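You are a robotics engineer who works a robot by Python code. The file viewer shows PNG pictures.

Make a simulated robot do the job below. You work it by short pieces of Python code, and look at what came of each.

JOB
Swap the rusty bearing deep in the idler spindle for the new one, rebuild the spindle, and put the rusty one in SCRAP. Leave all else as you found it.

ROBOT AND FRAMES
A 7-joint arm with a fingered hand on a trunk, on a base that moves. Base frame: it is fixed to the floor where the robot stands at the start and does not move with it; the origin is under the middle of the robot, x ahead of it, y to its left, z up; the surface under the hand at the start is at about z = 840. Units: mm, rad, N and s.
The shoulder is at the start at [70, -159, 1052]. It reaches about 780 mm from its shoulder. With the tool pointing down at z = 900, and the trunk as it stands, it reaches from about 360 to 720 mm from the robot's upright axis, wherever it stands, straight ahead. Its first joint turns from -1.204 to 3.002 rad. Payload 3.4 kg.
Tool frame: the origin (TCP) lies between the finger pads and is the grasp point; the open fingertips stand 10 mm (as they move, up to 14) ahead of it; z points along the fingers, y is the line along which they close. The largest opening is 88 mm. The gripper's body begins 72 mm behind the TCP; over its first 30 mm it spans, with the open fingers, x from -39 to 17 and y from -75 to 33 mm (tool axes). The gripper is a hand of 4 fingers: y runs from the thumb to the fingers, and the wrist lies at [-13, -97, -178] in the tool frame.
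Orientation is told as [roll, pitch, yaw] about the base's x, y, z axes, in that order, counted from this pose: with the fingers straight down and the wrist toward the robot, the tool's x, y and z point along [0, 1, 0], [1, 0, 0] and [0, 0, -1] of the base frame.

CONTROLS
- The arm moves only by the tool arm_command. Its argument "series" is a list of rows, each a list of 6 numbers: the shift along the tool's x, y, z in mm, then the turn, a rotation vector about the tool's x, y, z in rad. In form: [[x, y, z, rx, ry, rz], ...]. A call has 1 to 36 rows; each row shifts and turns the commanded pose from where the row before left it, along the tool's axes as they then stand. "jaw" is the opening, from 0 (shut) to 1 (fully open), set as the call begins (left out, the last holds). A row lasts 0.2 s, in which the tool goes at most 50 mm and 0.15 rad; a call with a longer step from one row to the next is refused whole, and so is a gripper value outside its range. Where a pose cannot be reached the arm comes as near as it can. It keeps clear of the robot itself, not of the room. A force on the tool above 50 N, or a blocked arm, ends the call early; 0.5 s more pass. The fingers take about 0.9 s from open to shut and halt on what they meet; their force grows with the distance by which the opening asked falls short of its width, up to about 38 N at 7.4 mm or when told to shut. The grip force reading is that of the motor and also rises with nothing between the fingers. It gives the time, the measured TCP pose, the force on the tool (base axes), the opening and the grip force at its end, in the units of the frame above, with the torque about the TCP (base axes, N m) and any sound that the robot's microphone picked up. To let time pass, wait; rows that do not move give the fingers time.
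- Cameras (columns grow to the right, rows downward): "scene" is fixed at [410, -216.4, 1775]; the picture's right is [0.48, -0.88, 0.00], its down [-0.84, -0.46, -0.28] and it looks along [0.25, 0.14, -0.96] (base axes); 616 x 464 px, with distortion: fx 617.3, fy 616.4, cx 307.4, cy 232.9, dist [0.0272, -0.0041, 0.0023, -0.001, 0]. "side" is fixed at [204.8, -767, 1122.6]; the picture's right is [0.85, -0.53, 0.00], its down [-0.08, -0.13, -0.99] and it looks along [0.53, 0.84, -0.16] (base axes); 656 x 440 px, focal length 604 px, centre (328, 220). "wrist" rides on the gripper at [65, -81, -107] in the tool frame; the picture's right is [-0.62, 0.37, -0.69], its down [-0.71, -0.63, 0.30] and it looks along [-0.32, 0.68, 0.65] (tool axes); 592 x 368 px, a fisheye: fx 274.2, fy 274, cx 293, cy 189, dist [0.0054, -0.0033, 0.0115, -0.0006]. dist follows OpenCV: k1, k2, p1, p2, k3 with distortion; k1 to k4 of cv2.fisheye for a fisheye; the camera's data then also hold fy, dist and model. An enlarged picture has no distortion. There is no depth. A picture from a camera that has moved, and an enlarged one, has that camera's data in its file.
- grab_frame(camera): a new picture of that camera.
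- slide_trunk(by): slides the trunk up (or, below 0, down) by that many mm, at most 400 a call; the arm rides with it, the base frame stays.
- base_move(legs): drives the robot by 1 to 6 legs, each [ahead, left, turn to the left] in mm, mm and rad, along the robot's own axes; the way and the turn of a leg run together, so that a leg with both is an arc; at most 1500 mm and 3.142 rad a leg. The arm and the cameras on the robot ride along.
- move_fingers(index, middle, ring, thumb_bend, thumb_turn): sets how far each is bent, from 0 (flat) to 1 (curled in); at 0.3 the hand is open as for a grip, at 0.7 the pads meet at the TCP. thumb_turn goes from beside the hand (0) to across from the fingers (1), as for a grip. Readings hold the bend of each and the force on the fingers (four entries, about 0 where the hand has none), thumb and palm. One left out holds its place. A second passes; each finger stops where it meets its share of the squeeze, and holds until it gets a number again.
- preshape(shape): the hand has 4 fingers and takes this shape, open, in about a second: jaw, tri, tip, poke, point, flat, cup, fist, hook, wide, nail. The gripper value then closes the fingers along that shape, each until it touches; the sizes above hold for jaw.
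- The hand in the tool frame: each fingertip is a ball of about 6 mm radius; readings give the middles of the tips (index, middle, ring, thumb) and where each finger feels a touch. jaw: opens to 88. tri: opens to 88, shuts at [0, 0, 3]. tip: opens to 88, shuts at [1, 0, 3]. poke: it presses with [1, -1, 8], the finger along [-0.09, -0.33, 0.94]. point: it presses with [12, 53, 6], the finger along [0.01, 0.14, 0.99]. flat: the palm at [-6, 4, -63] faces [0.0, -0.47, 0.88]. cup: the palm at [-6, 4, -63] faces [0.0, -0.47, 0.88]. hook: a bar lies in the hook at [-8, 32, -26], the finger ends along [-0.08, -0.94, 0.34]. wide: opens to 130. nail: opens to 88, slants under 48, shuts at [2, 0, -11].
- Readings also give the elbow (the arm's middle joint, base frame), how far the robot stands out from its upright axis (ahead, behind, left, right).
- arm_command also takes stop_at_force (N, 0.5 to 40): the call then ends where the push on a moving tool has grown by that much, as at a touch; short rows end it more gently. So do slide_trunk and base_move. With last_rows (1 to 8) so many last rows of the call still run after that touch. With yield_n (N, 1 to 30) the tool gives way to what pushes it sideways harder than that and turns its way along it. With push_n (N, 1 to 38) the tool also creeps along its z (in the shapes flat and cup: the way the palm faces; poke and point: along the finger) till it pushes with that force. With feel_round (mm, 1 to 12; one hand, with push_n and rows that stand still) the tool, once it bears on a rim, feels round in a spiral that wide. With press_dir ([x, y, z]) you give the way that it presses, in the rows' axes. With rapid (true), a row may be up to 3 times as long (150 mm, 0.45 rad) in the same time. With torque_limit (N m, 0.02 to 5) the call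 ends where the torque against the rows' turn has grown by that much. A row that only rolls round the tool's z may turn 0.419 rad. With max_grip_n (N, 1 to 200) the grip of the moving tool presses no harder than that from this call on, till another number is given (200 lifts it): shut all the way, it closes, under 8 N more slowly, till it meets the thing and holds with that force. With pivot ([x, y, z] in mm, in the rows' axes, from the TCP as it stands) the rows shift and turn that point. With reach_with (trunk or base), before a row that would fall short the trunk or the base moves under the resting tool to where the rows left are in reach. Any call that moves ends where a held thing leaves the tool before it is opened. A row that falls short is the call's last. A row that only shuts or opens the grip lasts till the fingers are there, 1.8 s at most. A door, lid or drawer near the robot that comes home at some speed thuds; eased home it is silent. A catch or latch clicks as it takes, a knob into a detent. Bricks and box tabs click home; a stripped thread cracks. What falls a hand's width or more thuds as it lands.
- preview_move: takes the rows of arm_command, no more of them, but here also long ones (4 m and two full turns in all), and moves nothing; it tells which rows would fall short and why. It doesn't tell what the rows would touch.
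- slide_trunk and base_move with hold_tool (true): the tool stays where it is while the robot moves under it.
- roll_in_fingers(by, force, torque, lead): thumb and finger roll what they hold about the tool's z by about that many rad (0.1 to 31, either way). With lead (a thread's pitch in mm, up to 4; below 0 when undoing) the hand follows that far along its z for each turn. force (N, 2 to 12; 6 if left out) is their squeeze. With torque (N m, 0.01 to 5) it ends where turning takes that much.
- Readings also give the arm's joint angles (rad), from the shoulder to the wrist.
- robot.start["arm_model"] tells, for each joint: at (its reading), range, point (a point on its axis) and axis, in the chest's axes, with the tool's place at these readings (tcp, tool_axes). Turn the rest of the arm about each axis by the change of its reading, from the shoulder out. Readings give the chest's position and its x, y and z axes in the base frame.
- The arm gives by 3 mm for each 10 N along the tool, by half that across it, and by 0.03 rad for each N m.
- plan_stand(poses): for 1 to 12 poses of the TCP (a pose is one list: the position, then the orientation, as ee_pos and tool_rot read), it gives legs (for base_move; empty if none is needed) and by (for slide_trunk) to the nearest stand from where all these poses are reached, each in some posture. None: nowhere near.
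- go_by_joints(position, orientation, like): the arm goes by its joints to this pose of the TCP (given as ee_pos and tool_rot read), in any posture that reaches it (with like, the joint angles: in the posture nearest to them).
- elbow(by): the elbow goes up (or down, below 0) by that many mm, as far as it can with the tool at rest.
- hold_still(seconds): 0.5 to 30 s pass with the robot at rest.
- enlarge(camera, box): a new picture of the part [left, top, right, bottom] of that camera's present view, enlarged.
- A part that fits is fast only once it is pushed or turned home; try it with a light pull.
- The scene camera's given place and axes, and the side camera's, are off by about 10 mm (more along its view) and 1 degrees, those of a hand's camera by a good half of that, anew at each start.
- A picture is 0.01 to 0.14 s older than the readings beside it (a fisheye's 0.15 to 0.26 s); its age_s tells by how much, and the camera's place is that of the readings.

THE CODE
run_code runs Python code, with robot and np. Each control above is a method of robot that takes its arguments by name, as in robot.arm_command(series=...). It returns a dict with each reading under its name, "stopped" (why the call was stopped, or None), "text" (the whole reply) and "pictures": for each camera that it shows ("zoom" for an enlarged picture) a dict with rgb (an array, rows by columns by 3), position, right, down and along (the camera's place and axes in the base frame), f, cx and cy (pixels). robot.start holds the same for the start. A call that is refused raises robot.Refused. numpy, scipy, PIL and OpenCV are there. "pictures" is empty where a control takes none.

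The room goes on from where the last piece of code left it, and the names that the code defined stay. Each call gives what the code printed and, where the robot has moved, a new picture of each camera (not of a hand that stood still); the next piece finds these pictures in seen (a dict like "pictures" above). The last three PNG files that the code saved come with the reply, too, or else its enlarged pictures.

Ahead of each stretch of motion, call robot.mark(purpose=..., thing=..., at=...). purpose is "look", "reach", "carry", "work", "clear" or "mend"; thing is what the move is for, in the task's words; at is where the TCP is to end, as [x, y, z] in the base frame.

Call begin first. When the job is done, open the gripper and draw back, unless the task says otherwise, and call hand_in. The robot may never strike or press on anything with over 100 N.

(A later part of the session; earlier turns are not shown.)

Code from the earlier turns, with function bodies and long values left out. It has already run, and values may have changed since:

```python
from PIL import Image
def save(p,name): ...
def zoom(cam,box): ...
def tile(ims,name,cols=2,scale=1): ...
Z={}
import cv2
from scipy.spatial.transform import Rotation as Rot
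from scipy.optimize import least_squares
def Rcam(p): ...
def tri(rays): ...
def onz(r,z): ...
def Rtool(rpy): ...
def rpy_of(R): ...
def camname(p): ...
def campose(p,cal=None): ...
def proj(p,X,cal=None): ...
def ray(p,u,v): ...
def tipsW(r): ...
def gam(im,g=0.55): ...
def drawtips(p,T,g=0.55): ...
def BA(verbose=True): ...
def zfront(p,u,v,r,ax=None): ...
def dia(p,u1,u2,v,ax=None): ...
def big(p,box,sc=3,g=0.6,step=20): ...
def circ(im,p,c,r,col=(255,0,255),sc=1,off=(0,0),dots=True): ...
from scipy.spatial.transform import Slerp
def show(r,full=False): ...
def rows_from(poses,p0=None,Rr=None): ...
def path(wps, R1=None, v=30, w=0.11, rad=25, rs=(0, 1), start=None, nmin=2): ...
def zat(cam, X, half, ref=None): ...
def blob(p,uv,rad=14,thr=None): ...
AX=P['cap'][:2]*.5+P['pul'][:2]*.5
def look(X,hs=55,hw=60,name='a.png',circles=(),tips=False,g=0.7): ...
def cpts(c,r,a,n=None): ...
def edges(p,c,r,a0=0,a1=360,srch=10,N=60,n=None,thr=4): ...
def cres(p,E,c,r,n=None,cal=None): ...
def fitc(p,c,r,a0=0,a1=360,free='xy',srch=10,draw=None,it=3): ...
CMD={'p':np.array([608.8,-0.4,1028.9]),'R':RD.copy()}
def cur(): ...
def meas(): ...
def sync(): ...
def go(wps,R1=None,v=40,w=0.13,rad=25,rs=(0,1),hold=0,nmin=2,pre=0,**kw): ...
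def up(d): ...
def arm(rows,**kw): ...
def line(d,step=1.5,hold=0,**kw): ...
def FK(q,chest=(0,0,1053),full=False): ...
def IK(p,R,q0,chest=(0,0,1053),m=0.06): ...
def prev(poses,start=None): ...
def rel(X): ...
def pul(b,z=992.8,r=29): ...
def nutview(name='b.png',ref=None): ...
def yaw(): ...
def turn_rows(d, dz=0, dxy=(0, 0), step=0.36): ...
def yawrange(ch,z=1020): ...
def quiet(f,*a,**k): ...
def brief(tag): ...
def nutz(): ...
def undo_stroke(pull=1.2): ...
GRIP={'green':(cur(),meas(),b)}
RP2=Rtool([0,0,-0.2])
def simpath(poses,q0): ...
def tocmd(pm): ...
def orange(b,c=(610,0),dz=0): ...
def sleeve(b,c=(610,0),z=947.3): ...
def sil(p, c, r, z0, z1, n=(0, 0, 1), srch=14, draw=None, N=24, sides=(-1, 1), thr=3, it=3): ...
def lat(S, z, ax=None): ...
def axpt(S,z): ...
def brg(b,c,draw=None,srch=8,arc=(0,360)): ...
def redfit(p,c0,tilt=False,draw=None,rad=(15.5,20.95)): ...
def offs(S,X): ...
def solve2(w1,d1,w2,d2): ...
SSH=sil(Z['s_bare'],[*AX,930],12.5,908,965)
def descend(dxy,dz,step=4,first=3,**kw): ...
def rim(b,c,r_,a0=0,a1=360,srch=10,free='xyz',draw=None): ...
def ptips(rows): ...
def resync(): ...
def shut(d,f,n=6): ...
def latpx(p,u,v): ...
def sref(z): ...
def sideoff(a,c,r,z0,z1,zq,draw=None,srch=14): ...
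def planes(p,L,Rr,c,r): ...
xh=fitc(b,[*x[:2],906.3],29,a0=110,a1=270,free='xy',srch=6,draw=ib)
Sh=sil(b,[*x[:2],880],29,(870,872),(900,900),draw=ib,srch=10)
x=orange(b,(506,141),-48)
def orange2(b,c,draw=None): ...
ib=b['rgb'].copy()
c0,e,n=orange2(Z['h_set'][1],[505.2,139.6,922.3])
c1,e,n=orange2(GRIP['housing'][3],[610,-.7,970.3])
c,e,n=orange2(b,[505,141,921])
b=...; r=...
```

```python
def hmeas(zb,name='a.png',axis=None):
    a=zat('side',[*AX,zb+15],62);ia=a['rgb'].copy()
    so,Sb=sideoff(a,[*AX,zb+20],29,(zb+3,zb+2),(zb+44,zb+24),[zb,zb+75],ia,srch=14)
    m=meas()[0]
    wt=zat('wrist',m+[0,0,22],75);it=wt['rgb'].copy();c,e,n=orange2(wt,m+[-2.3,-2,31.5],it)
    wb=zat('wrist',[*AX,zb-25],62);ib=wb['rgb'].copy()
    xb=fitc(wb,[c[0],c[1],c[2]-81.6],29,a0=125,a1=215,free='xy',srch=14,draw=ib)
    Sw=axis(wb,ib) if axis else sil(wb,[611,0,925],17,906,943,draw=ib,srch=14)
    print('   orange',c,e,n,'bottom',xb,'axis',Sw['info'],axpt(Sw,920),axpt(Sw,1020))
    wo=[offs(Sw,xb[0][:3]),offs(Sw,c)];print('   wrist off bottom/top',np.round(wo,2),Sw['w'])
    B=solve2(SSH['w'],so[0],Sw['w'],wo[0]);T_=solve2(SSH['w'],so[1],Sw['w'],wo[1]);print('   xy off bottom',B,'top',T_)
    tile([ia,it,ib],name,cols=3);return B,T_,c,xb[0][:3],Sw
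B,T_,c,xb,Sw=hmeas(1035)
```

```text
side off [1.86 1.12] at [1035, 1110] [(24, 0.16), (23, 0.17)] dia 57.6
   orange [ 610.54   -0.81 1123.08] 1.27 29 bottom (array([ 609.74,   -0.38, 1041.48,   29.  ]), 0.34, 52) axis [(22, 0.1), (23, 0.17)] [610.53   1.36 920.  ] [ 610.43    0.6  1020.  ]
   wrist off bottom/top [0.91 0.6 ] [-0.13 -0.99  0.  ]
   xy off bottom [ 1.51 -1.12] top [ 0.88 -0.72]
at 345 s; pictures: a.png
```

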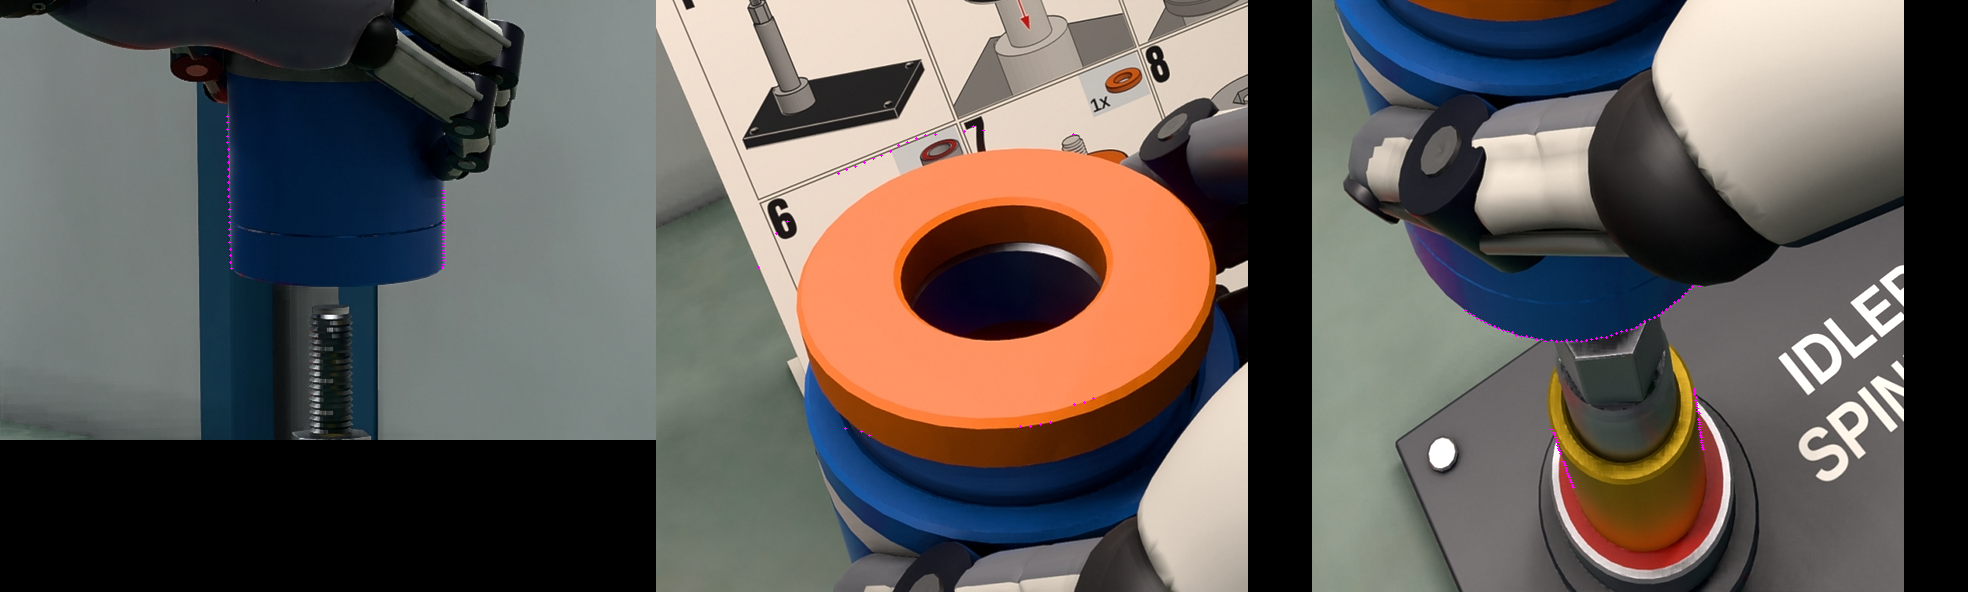

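```python
def orange3(b,c,draw=None):
    im=b['rgb'].astype(float);m=((im[...,0]>1.35*im[...,1])&(im[...,0]>1.9*im[...,2])&(im[...,0]>70)).astype(np.uint8)
    m=cv2.morphologyEx(m,cv2.MORPH_OPEN,np.ones((3,3)))
    nl,lab,st,_=cv2.connectedComponentsWithStats(m);m=(lab==1+st[1:,4].argmax()).astype(np.uint8)
    E=max(cv2.findContours(m,cv2.RETR_EXTERNAL,cv2.CHAIN_APPROX_NONE)[0],key=len)[::6,0].astype(float);c=np.array(c,float)
    for fs in(10,3,1):
        def f(y): a_=cres(b,E,y,26);b_=cres(b,E,y-[0,0,6.6],26);return np.where(abs(a_)<abs(b_),a_,b_)
        c=least_squares(f,c,loss='cauchy',f_scale=fs).x
    for srch in(3,3):
        E1=edges(b,c,26,-70,110,srch);E2=edges(b,c-[0,0,6.6],26,130,270,srch)
        s=least_squares(lambda y:np.r_[cres(b,E1,y,26),cres(b,E2,y-[0,0,6.6],26)],c,loss='cauchy',f_scale=.7);c=s.x
    if draw is not None:
        for q_ in np.r_[E1,E2]: cv2.circle(draw,(int(round(q_[0])),int(round(q_[1]))),1,(255,0,255),-1)
    return c,round(float(np.median(abs(s.fun))),2),len(s.fun)
orange2=orange3
B,T_,c,xb,Sw=hmeas(1035)
```

```text
side off [1.87 1.06] at [1035, 1110] [(24, 0.14), (23, 0.11)] dia 57.5
   orange [ 604.88   -5.31 1122.86] 1.07 65 bottom (array([ 605.76,   -4.71, 1041.26,   29.  ]), 1.51, 26) axis [(22, 0.08), (23, 0.19)] [610.8    1.32 920.  ] [ 610.7     0.56 1020.  ]
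   wrist off bottom/top [5.74 5.81] [-0.13 -0.99  0.  ]
   xy off bottom [-0.88 -5.67] top [-1.78 -5.63]
at 345 s; pictures: a.png
```

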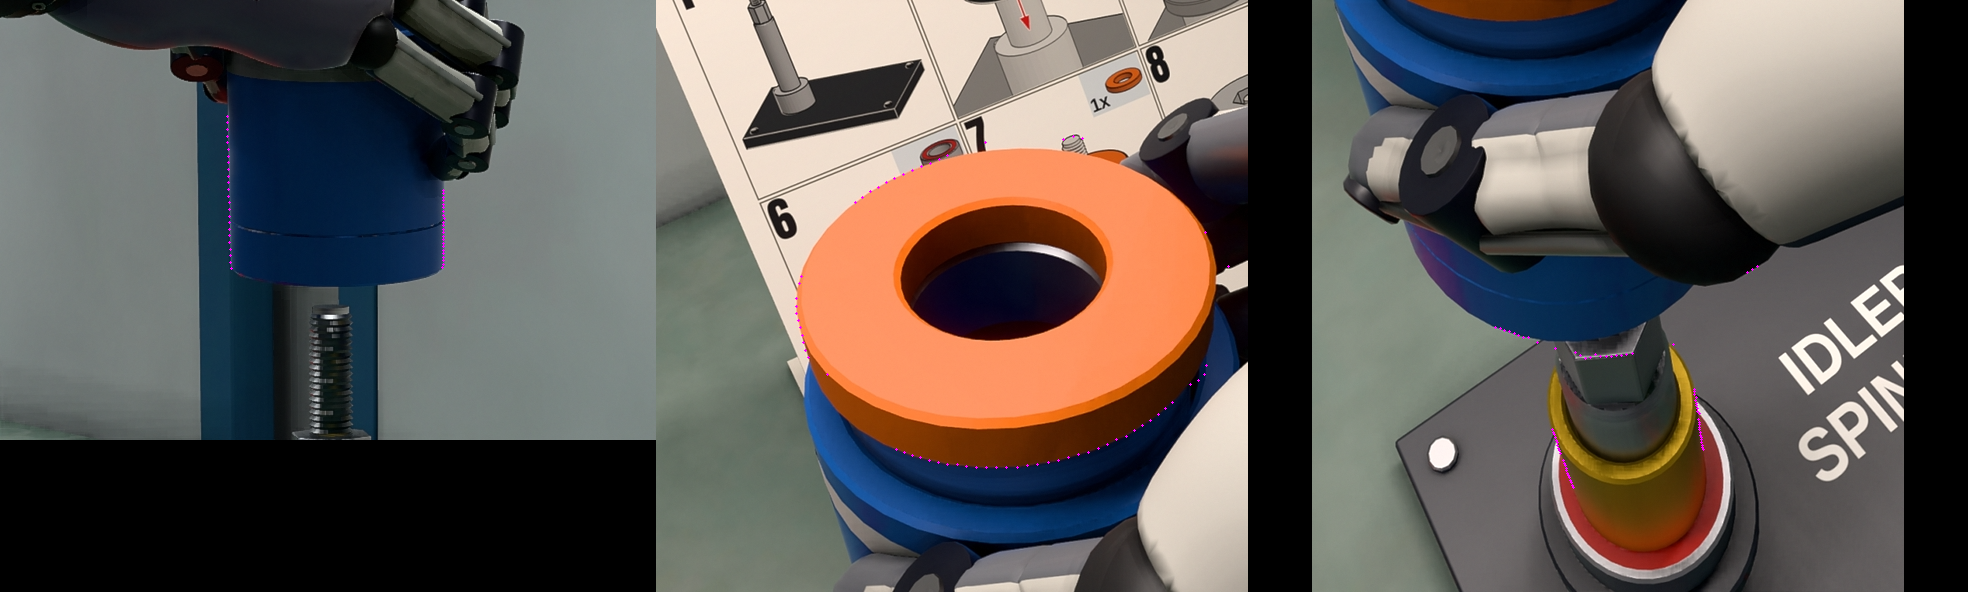

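```python
def orange4(b,c,draw=None):
    im=b['rgb'].astype(float);m=((im[...,0]>1.35*im[...,1])&(im[...,0]>1.9*im[...,2])&(im[...,0]>70)).astype(np.uint8)
    m=cv2.morphologyEx(m,cv2.MORPH_OPEN,np.ones((3,3)))
    nl,lab,st,_=cv2.connectedComponentsWithStats(m);m=(lab==1+st[1:,4].argmax()).astype(np.uint8)
    E=max(cv2.findContours(m,cv2.RETR_EXTERNAL,cv2.CHAIN_APPROX_NONE)[0],key=len)[::6,0].astype(float)
    def N(y): n=np.array([y[3],y[4],1]);return n/np.linalg.norm(n)
    y=np.r_[c,0,0].astype(float);xs=[1,1,1,.02,.02]
    for fs in(20,8,3,1):
        def f(y): a_=cres(b,E,y[:3],26,N(y));b_=cres(b,E,y[:3]-6.6*N(y),26,N(y));return np.r_[np.where(abs(a_)<abs(b_),a_,b_),y[3:]*fs*10]
        y=least_squares(f,y,loss='cauchy',f_scale=fs,x_scale=xs).x
    for srch in(5,3):
        E1=edges(b,y[:3],26,-70,110,srch,n=N(y));E2=edges(b,y[:3]-6.6*N(y),26,130,270,srch,n=N(y))
        s=least_squares(lambda y:np.r_[cres(b,E1,y[:3],26,N(y)),cres(b,E2,y[:3]-6.6*N(y),26,N(y))],y,loss='cauchy',f_scale=.7,x_scale=xs);y=s.x
    if draw is not None:
        for q_ in np.r_[E1,E2]: cv2.circle(draw,(int(round(q_[0])),int(round(q_[1]))),1,(255,0,255),-1)
    print('   orange lean (deg) x,y',np.degrees(y[3:]))
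    return y[:3],round(float(np.median(abs(s.fun))),2),len(s.fun)
def hmeas(zb,name='a.png',axis=None,cb=None):
    a=zat('side',[*AX,zb+15],62);ia=a['rgb'].copy()
    so,Sb=sideoff(a,[*AX,zb+20],29,(zb+3,zb+2),(zb+44,zb+24),[zb,zb+82],ia,srch=14)
    m=meas()[0]
    wt=zat('wrist',m+[0,0,22],75);it=wt['rgb'].copy();c,e,n=orange4(wt,m+[-2.3,-2,30.5],it)
    wb=zat('wrist',[*AX,zb-25],62);ib=wb['rgb'].copy()
    xb=fitc(wb,m+(cb if cb is not None else np.array([-2,-1,-52.5])),29,a0=125,a1=215,free='xy',srch=16,draw=ib)
    Sw=axis(wb,ib) if axis else sil(wb,[611,0,925],17,906,943,draw=ib,srch=14)
    print('   orange',c,e,n,'bottom',xb,'axis',Sw['info'],axpt(Sw,920),axpt(Sw,1020))
    wo=[offs(Sw,xb[0][:3]),offs(Sw,c)];print('   wrist off bottom/top',np.round(wo,2),Sw['w'])
    B=solve2(SSH['w'],so[0],Sw['w'],wo[0]);T_=solve2(SSH['w'],so[1],Sw['w'],wo[1]);print('   xy off bottom',B,'top',T_,'lean',np.degrees((T_-B)/82))
    tile([ia,it,ib],name,cols=3);return B,T_,c,xb[0][:3],Sw
B,T_,c,xb,Sw=hmeas(1035)
print(orange4(Z['h_above_w'],Z['h_above'][3][0]+[-2,-2,29]),Z['h_above'][3][0])
```

```text
side off [1.87 0.97] at [1035, 1117] [(24, 0.16), (23, 0.11)] dia 57.5
   orange lean (deg) x,y [-6.29 -3.78]
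   orange [ 603.62   -4.3  1120.46] 0.38 66 bottom (array([ 611.09,   -0.45, 1038.4 ,   29.  ]), 0.33, 52) axis [(22, 0.09), (23, 0.18)] [610.73   1.33 920.  ] [ 610.63    0.57 1020.  ]
   wrist off bottom/top [0.8  5.02] [-0.13 -0.99  0.  ]
   xy off bottom [ 1.57 -1.02] top [-1.48 -4.87] lean [-2.13 -2.69]
   orange lean (deg) x,y [-1.19 -2.54]
(array([ 608.2 ,   -0.8 , 1119.95]), 0.25, 113) [ 610.    -0.1 1089.3]
at 345 s; pictures: a.png
```

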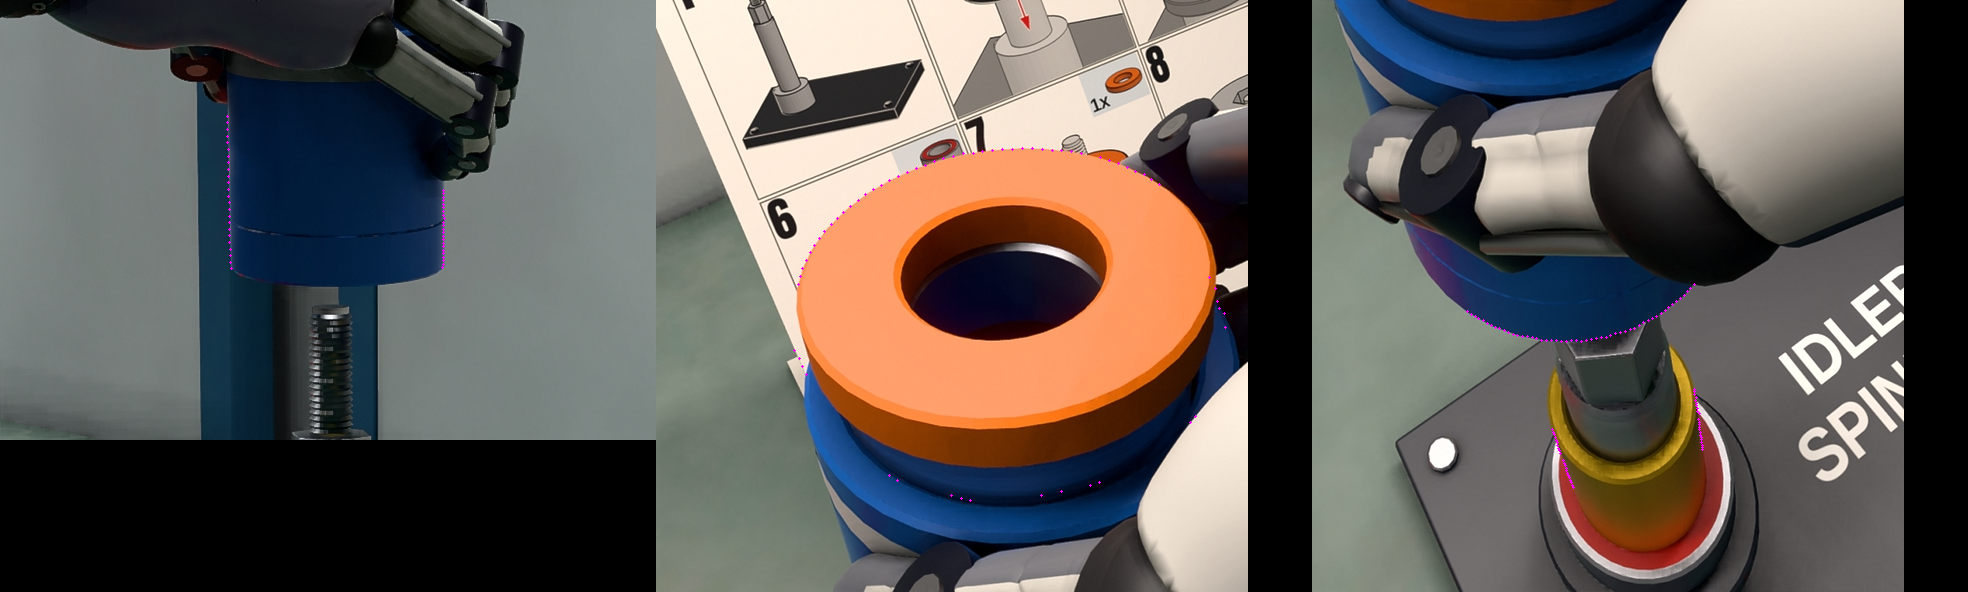

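```python
def orange4(b,c,draw=None):
    im=b['rgb'].astype(float);m=((im[...,0]>1.35*im[...,1])&(im[...,0]>1.9*im[...,2])&(im[...,0]>60)).astype(np.uint8)
    m=cv2.morphologyEx(m,cv2.MORPH_OPEN,np.ones((3,3)))
    nl,lab,st,_=cv2.connectedComponentsWithStats(m);m=(lab==1+st[1:,4].argmax()).astype(np.uint8)
    E=max(cv2.findContours(m,cv2.RETR_EXTERNAL,cv2.CHAIN_APPROX_NONE)[0],key=len)[::6,0].astype(float)
    upv=proj(b,np.array(c)+[0,0,1])-proj(b,np.array(c,float));upv/=np.linalg.norm(upv);t=(E-E.mean(0))@upv;Ea,Eb=E[t>25],E[t<-45]
    def N(y): n=np.array([y[3],y[4],1]);return n/np.linalg.norm(n)
    y=np.r_[c,0,0].astype(float);xs=[1,1,1,.02,.02]
    for fs in(20,3,1): y=least_squares(lambda y:np.r_[cres(b,Ea,y[:3],26,N(y)),cres(b,Eb,y[:3]-6.6*N(y),26,N(y)),y[3:]*fs*10],y,loss='cauchy',f_scale=fs,x_scale=xs).x
    for srch in(4,3):
        E1=edges(b,y[:3],26,-85,85,srch,n=N(y));E2=edges(b,y[:3]-6.6*N(y),26,110,255,srch,n=N(y))
        s=least_squares(lambda y:np.r_[cres(b,E1,y[:3],26,N(y)),cres(b,E2,y[:3]-6.6*N(y),26,N(y))],y,loss='cauchy',f_scale=.7,x_scale=xs);y=s.x
    if draw is not None:
        for q_ in np.r_[E1,E2]: cv2.circle(draw,(int(round(q_[0])),int(round(q_[1]))),1,(255,0,255),-1)
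    print('   orange lean (deg) x,y',np.degrees(y[3:]))
    return y[:3],round(float(np.median(abs(s.fun))),2),len(s.fun)
B,T_,c,xb,Sw=hmeas(1035)
print('level reference:',orange4(GRIP['housing'][3],[609.7,-.7,970.6]))
```

```text
side off [1.87 0.98] at [1035, 1117] [(24, 0.18), (23, 0.12)] dia 57.5
   orange lean (deg) x,y [-2.48 -4.13]
   orange [ 608.74   -5.19 1118.7 ] 0.27 115 bottom (array([ 611.09,   -0.45, 1038.4 ,   29.  ]), 0.32, 52) axis [(22, 0.08), (23, 0.21)] [610.69   1.33 920.  ] [ 610.59    0.58 1020.  ]
   wrist off bottom/top [0.81 5.22] [-0.13 -0.99  0.  ]
   xy off bottom [ 1.58 -1.02] top [-1.57 -5.06] lean [-2.2  -2.82]
   orange lean (deg) x,y [ 0.03 -0.49]
level reference: (array([609.8 ,  -0.72, 970.43]), 0.25, 104)
at 345 s; pictures: a.png
```

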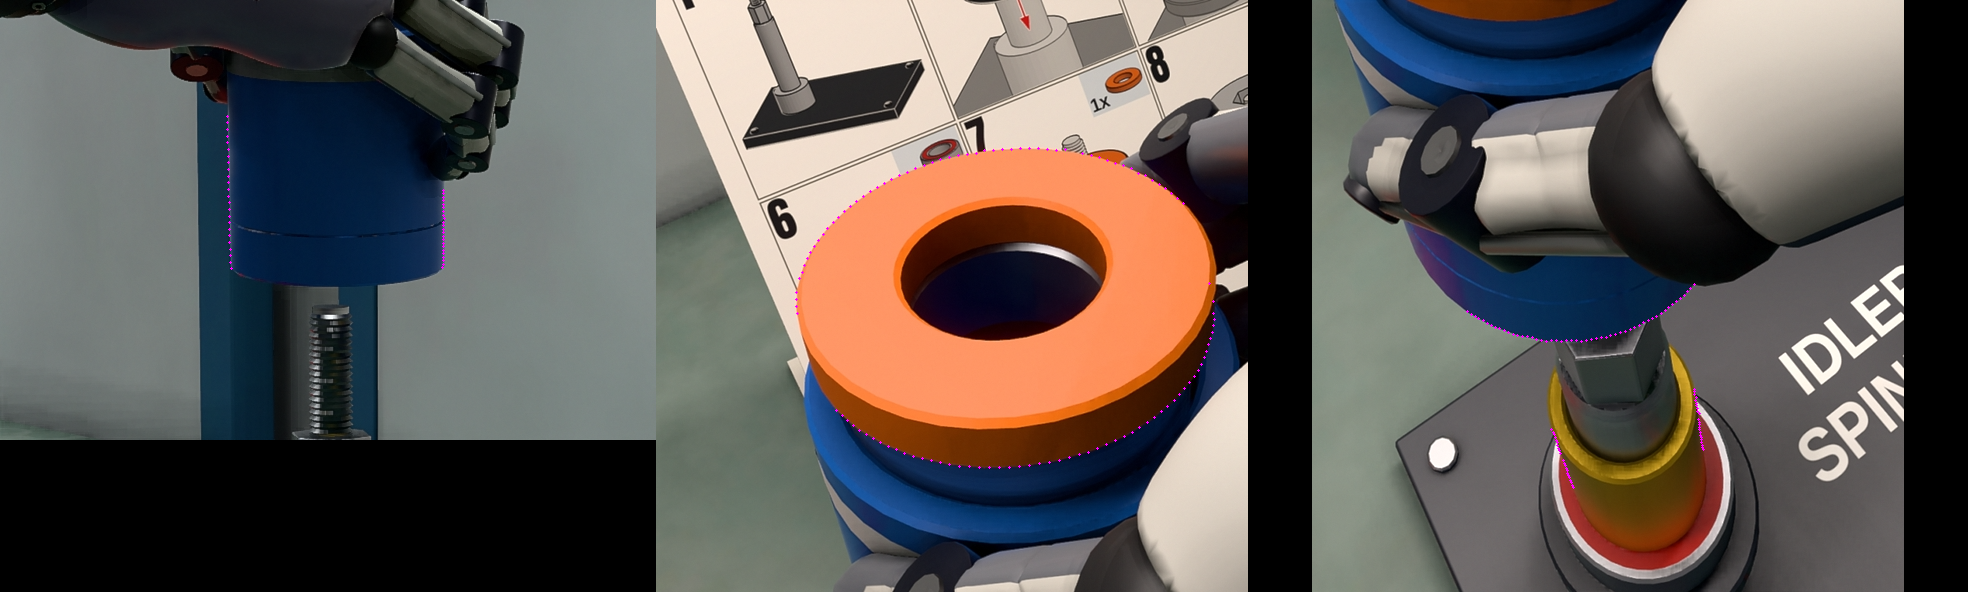

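```python
def level_pose(lean,vec,shift):
    # turn the hand so that a part leaning by lean (deg, x and y) stands upright; vec: pivot from TCP; shift: move of the pivot
    Q=Rot.from_rotvec(np.radians([lean[1],-lean[0],0])).as_matrix();vec=np.array(vec,float)
    return CMD['p']+vec+shift-Q@vec,Q@CMD['R']
p1,R1=level_pose([-2.4,-3.3],[-1.3,-1.0,-54.9],np.array([-1.58+0.8,1.02,0]));print(p1-CMD['p'],rpy_of(R1))
ps=[(CMD['p']+(p1-CMD['p'])*t+[0,0,-4.5*(i+1)],Slerp([0,1],Rot.from_matrix([CMD['R'],R1]))(t).as_matrix()) for i,t in enumerate([.2,.5,.8,1])]
ps+=[(p1+[0,0,-18-76*(i+1)/16],R1) for i in range(16)]
r=arm(rows_from(ps),stop_at_force=5)
def axis_low(wb,ib):
    return sil(wb,[611,0,915],17,904,925,draw=ib,srch=14)
a,b=look([*AX,985],hs=80,hw=110,name='b.png')
```

```text
[ 1.52  4.18 -0.25] [ 0.98 -0.01 -0.7 ]
t349.2 pos[613.6, 4.3, 996.6] rot[0.975, -0.004, -0.7] F[-0.8, -0.9, -3.6] M[0.01, -0.01, 0.02] open44.9 g22.2 ff[11.2, 6.8, 2.8, 0.1, 21.0, 0.0] stop:None
   | touch: [[4.6, 28.4, 2.4], [-8.8, 28.9, 3.3], [-22.7, 28.5, 0.1], [-0.6, -27.1, 2.0]]
   | joints allow a turn about the tool's z of: [5.236, -1.396]
   cmd [612.82   4.68 996.75] err [ 0.78 -0.38 -0.15] rot err [-2.3  3.4 -0.2]
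at 349 s; pictures: scene, wrist, side, b.png
```

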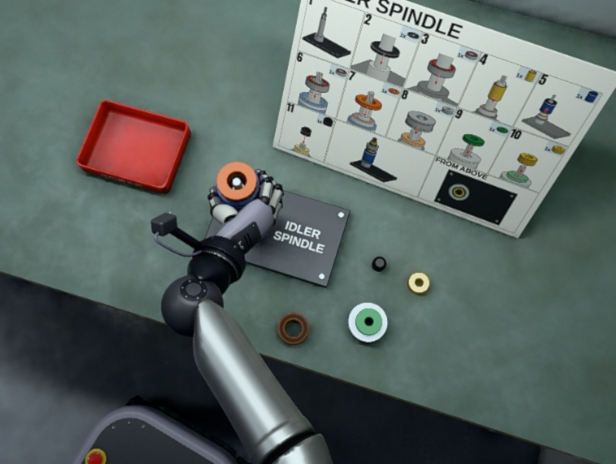

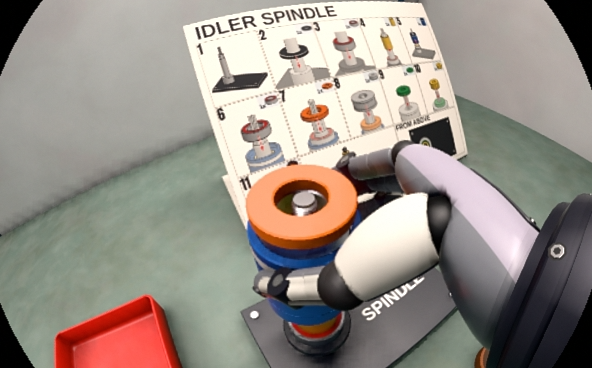

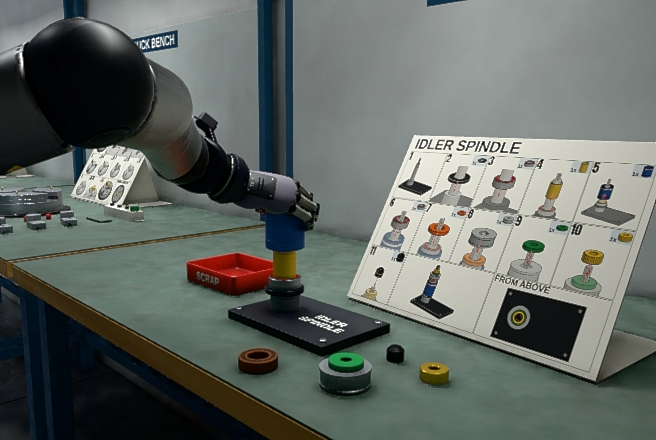

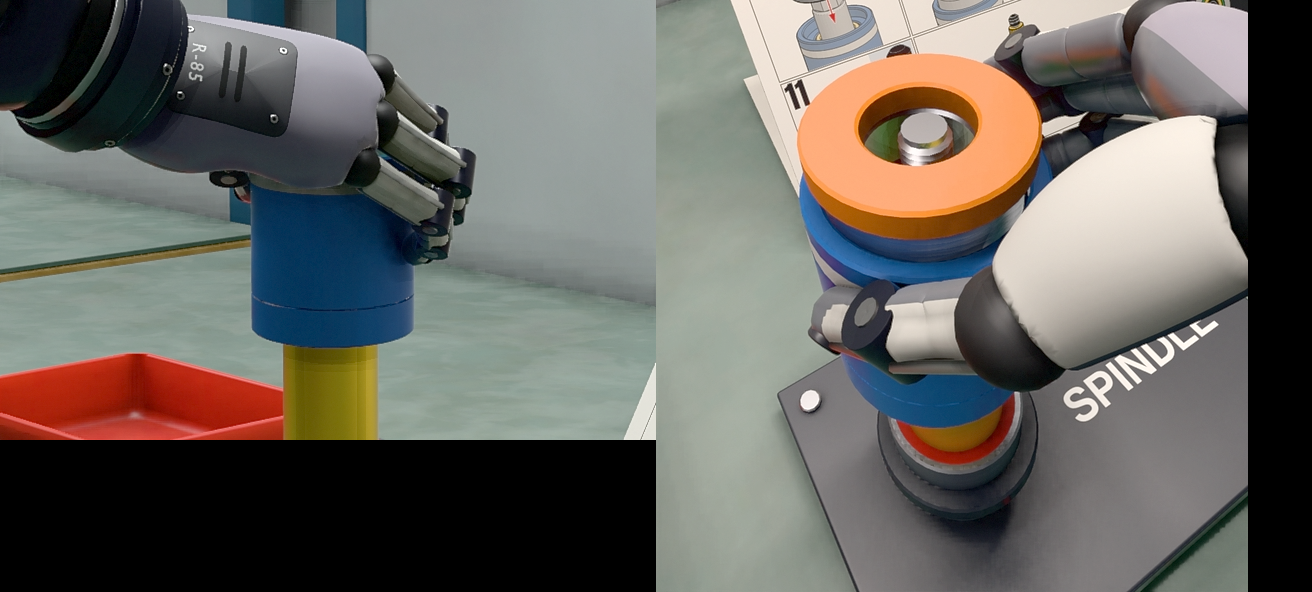

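```python
zb=941
a=zat('side',[*AX,zb+10],62);ia=a['rgb'].copy()
so,Sb=sideoff(a,[*AX,zb+20],29,(zb+3,zb+2),(zb+44,zb+22),[zb,zb+82],ia,srch=14)
m=meas()[0]
wt=zat('wrist',m+[0,0,22],75);it=wt['rgb'].copy();c,e,n=orange4(wt,m+[-3,-4,28.5],it);print(c,e,n)
g0=onz(ray(wt,*proj(wt,onz(ray(b,269,130),1025.6))),1025.6);xs=fitc(wt,g0,5,free='xy',srch=5,draw=it);print('stud',xs, fitc(wt,xs[0][:3],5.03,free='xyz',srch=3))
wb=zat('wrist',[*AX,zb-25],62);ib=wb['rgb'].copy()
xb=fitc(wb,[611,0,zb+.7],29,a0=125,a1=225,free='xy',srch=14,draw=ib);print('bottom',xb)
xl=fitc(wb,[611,0,902],20.95,a0=110,a1=260,free='xy',srch=10,draw=ib);print('lower bearing',xl)
o=campose(wt)[0];v=np.array([611,0,0])-o;v[2]=0;v/=np.linalg.norm(v);wv=np.cross(v,[0,0,1])
axl=lambda z:xl[0][:3]+(xs[0][:3]-xl[0][:3])*(z-902)/123.6
wo=[(xb[0][:3]-axl(zb))@wv,(c-axl(c[2]))@wv];print(wv,wo)
B=solve2(SSH['w'],so[0],wv,wo[0]);T_=solve2(SSH['w'],so[1],wv,wo[1]);print('xy off bottom',B,'top',T_,'lean',np.degrees((T_-B)/82))
sc_=zat('scene',[*AX,1024],52);isc=sc_['rgb'].copy();g=fitc(sc_,[*AX,1023],26,free='xy',srch=10,draw=isc);g2=fitc(sc_,[*AX,1025.6],5,free='xy',srch=5,draw=isc);print('scene orange',g,'stud',g2)
tile([ia,it,ib,isc],'a.png')
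```

```text
side off [0.43 0.7 ] at [941, 1023] [(22, 0.06), (20, 0.05)] dia 56.5
   orange lean (deg) x,y [-0.78 -2.16]
[ 610.94    0.18 1027.19] 0.26 114
stud (array([ 610.68,   -0.96, 1025.6 ,    5.  ]), 0.26, 55) (array([ 610.33,   -0.87, 1025.93,    5.03]), 0.23, 56)
bottom (array([613.19,   2.08, 941.7 ,  29.  ]), 0.33, 49)
lower bearing (array([609.49,   0.61, 902.  ,  20.95]), 0.15, 58)
[-0.25 -0.97  0.  ] [np.float64(-2.7205479631136837), np.float64(-1.1820711339669565)]
xy off bottom [1.74 2.37] top [1.26 0.9 ] lean [-0.33 -1.03]
scene orange (array([ 610.73,    2.31, 1023.  ,   26.  ]), 0.42, 56) stud (array([ 608.34,    0.5 , 1025.6 ,    5.  ]), 0.24, 60)
at 349 s; pictures: a.png
```

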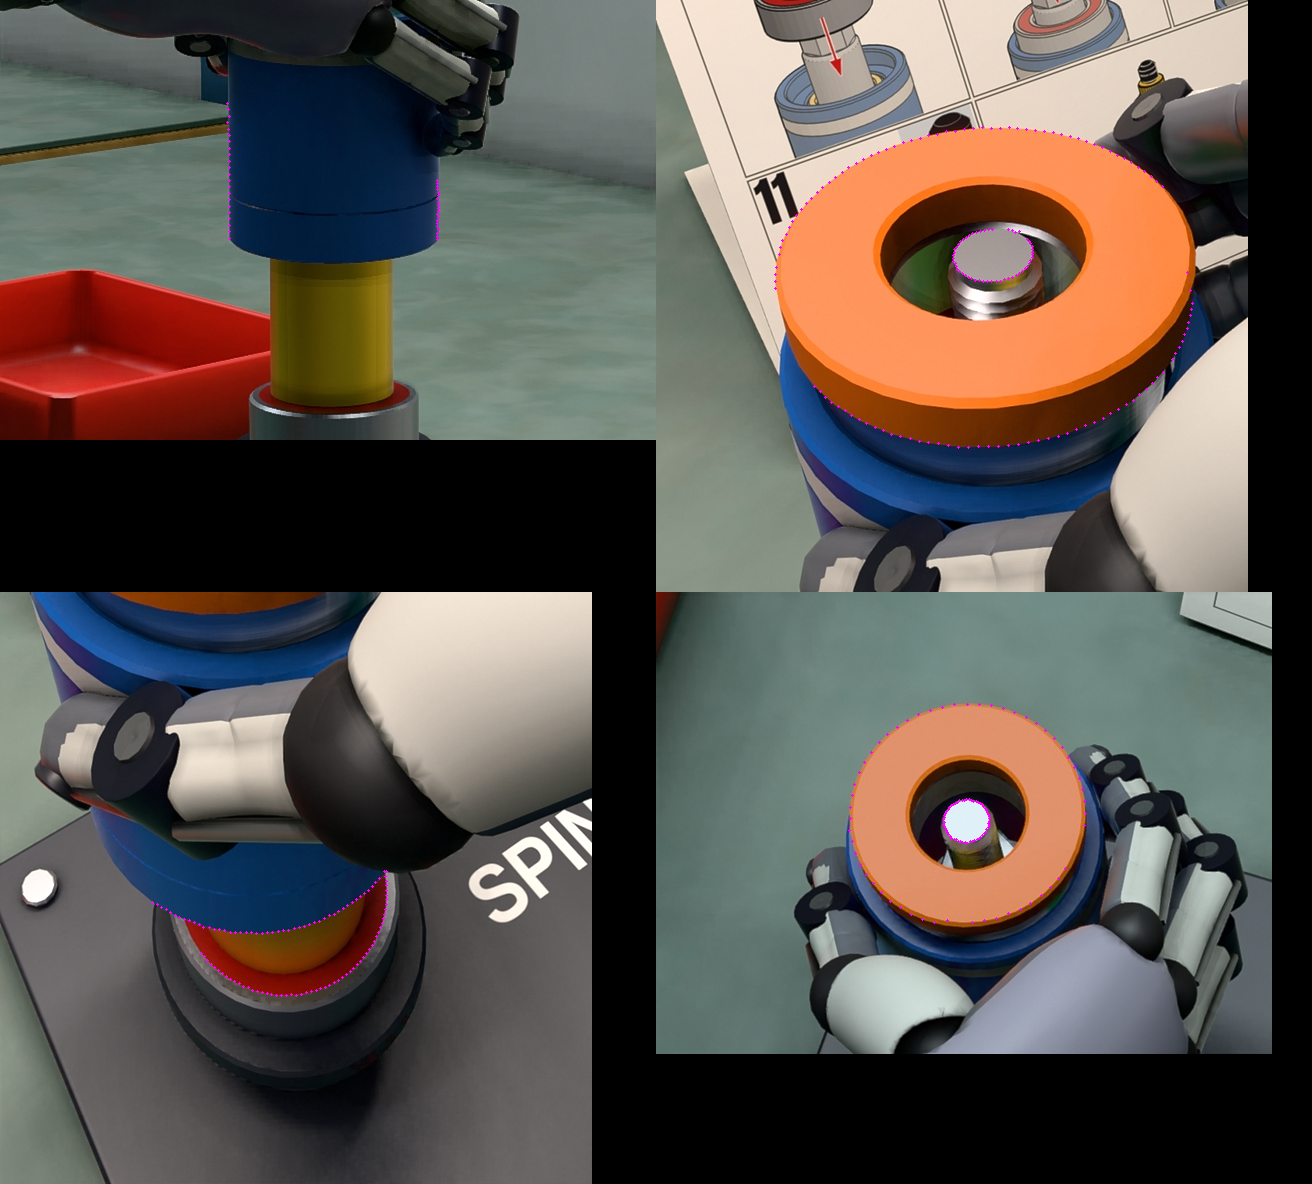

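```python
p1,R1=level_pose([-0.65,-1.3],[-1,-2,-53],np.array([-1.6,-2.3,0]));print(p1-CMD['p'],rpy_of(R1))
ps=[(CMD['p']+(p1-CMD['p'])*t+[0,0,-1.2*(i+1)],Slerp([0,1],Rot.from_matrix([CMD['R'],R1]))(t).as_matrix()) for i,t in enumerate([.5,1,1])]
ps+=[(p1+[0,0,-3.6-58*(i+1)/26],R1) for i in range(26)]
r=arm(rows_from(ps),stop_at_force=7)
a,b=look([*AX,950],hs=80,hw=110,name='b.png')
```

```text
[-1.   -1.1  -0.07] [ 0.95 -0.01 -0.7 ]
t355.8 pos[612.0, 3.5, 940.6] rot[0.952, -0.011, -0.7] F[0.1, 0.1, 0.7] M[-0.05, -0.03, -0.01] open45.0 g22.0 ff[10.4, 7.0, 3.2, 0.0, 20.9, 0.1] stop:stopped in row 29: the force on the tool changed by as much as was asked; the commanded pose now lies on the row's line, as far along as the tool got
   | touch: [[5.0, 27.1, 0.8], [-8.7, 29.4, 2.2], [-23.1, 28.2, 0.1], [1.4, -28.6, 2.3]]
   | joints allow a turn about the tool's z of: [5.411, -1.396]
   | stopped in row 29: the force on the tool changed by as much as was asked; the commanded pose now lies on the row's line, as far along as the tool got
   cmd (on line) [611.82   3.58 940.6 ] off 0.2
at 356 s; pictures: scene, wrist, side, b.png
```

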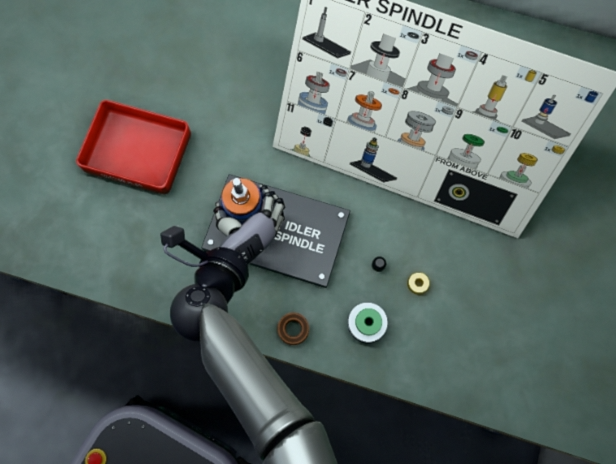

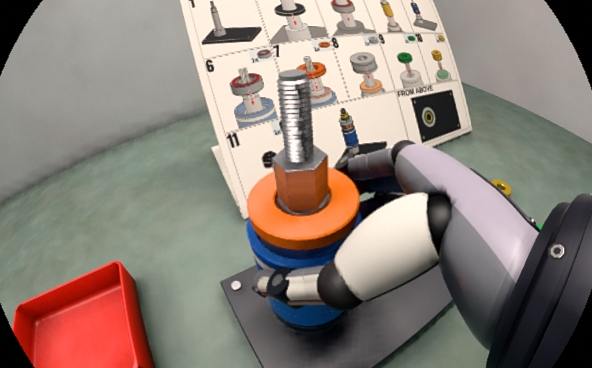

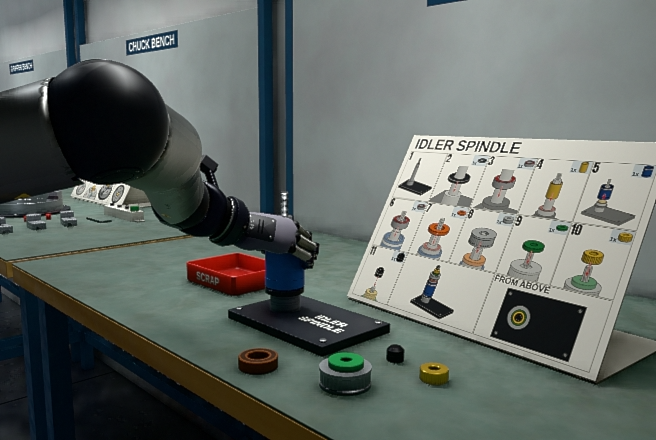

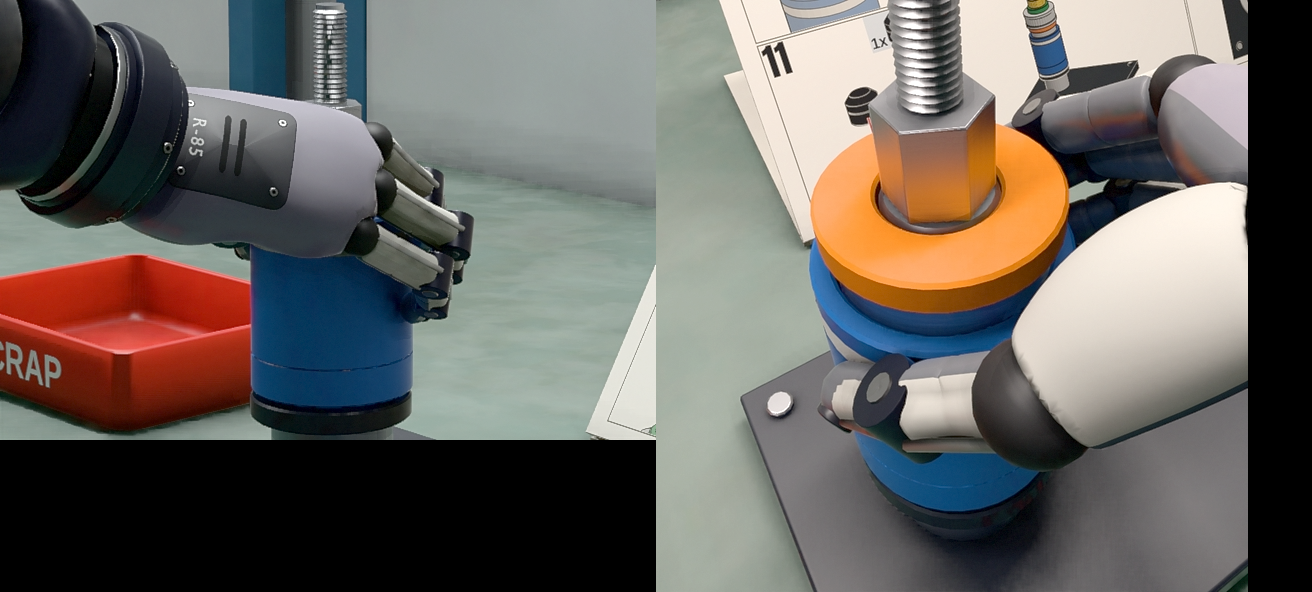

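```python
robot.mark(purpose='clear',thing='blue housing',at=list(CMD['p']-70*CMD['R'][:,2]))
r=arm([[0]*6],jaw=0.98)
GP=np.array([559.5,-240.5,856.3])
robot.mark(purpose='reach',thing='pulley with the green washer on it',at=list(GP))
ps=path([CMD['p']-80*CMD['R'][:,2],[558,-235,945],GP+[0,0,42]],RP2,v=35,rad=[30,40],rs=(.18,.9));print(len(ps),robot.preview_move(series=rows_from(ps))['text'][:60])
r=arm(rows_from(ps))
r=show(robot.preshape(shape='tri'))
a,b=look([558,-240,870],hs=70,hw=70)
def pul2(b,c,draw=None,srch=20):
    x,e,n=fitc(b,c,29,free='xyz',srch=srch,draw=draw);print('   pulley',x,e,n,'in tool',rel(x[:3]));return x[:3]
ib=b['rgb'].copy();x=pul2(b,[558.7,-239.5,862],ib)
b0=Z['pul_set'][1];i0=b0['rgb'].copy();x0,e,n=fitc(b0,[558.7,-239.5,862],29,free='xyz',srch=14,draw=i0);m0=Z['pul_set'][2];print('held before',x0,e,n,m0[1].T@(x0[:3]-m0[0]))
s1=zoom('side',[235,178,345,252]);s2=zoom('side',[235,245,345,319])
tile([ib,i0],'b.png');tile([gam(q_['rgb'],.7) for q_ in(Z['s_top'],s1,Z['s_mid'],s2)],'c.png')
```

```text
t361.4 pos[612.3, 3.5, 940.8] rot[0.952, -0.009, -0.7] F[0.2, 0.0, 0.9] M[0.02, 0.01, -0.03] open81.3 g0.0 ff[0.0, 0.1, 0.0, 0.0, 0.1, 0.0] stop:None
   | mean force: [0.01, -0.04, 0.06]
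   | joints allow a turn about the tool's z of: [5.411, -1.396]
   cmd [611.82   3.58 940.6 ] err [ 0.48 -0.08  0.2 ] rot err [-0.5  3.  -0.4]
19 every row is in reach
fingertips at the last pose, as now be
t365.9 pos[561.4, -240.1, 898.0] rot[0.005, 0.002, -0.201] F[0.6, 0.1, 0.0] M[-0.01, 0.0, 0.02] open81.3 g0.0 ff[0.0, 0.0, 0.1, 0.0, 0.0, 0.0] stop:None
   | joints allow a turn about the tool's z of: [2.443, -0.524]
   cmd [ 559.5 -240.5  898.3] err [ 1.9  0.4 -0.3] rot err [ 5.3  1.  -1. ]
t366.8 pos[561.3, -240.0, 898.0] rot[0.005, 0.002, -0.201] F[-0.1, -0.1, -1.5] M[0.0, 0.0, 0.0] open88.1 g0.1 ff[0.0, 0.0, 0.1, 0.1, 0.0, 0.1] stop:None
   pulley [ 558.77 -241.03  861.81   29.  ] 0.3 56 in tool [-1.7  -2.2  36.19]
held before [ 558.55 -240.15  859.52   29.  ] 0.29 37 [ 0.6  -0.26 -3.82]
at 367 s; pictures: scene, wrist, side, a.png, b.png, c.png
```

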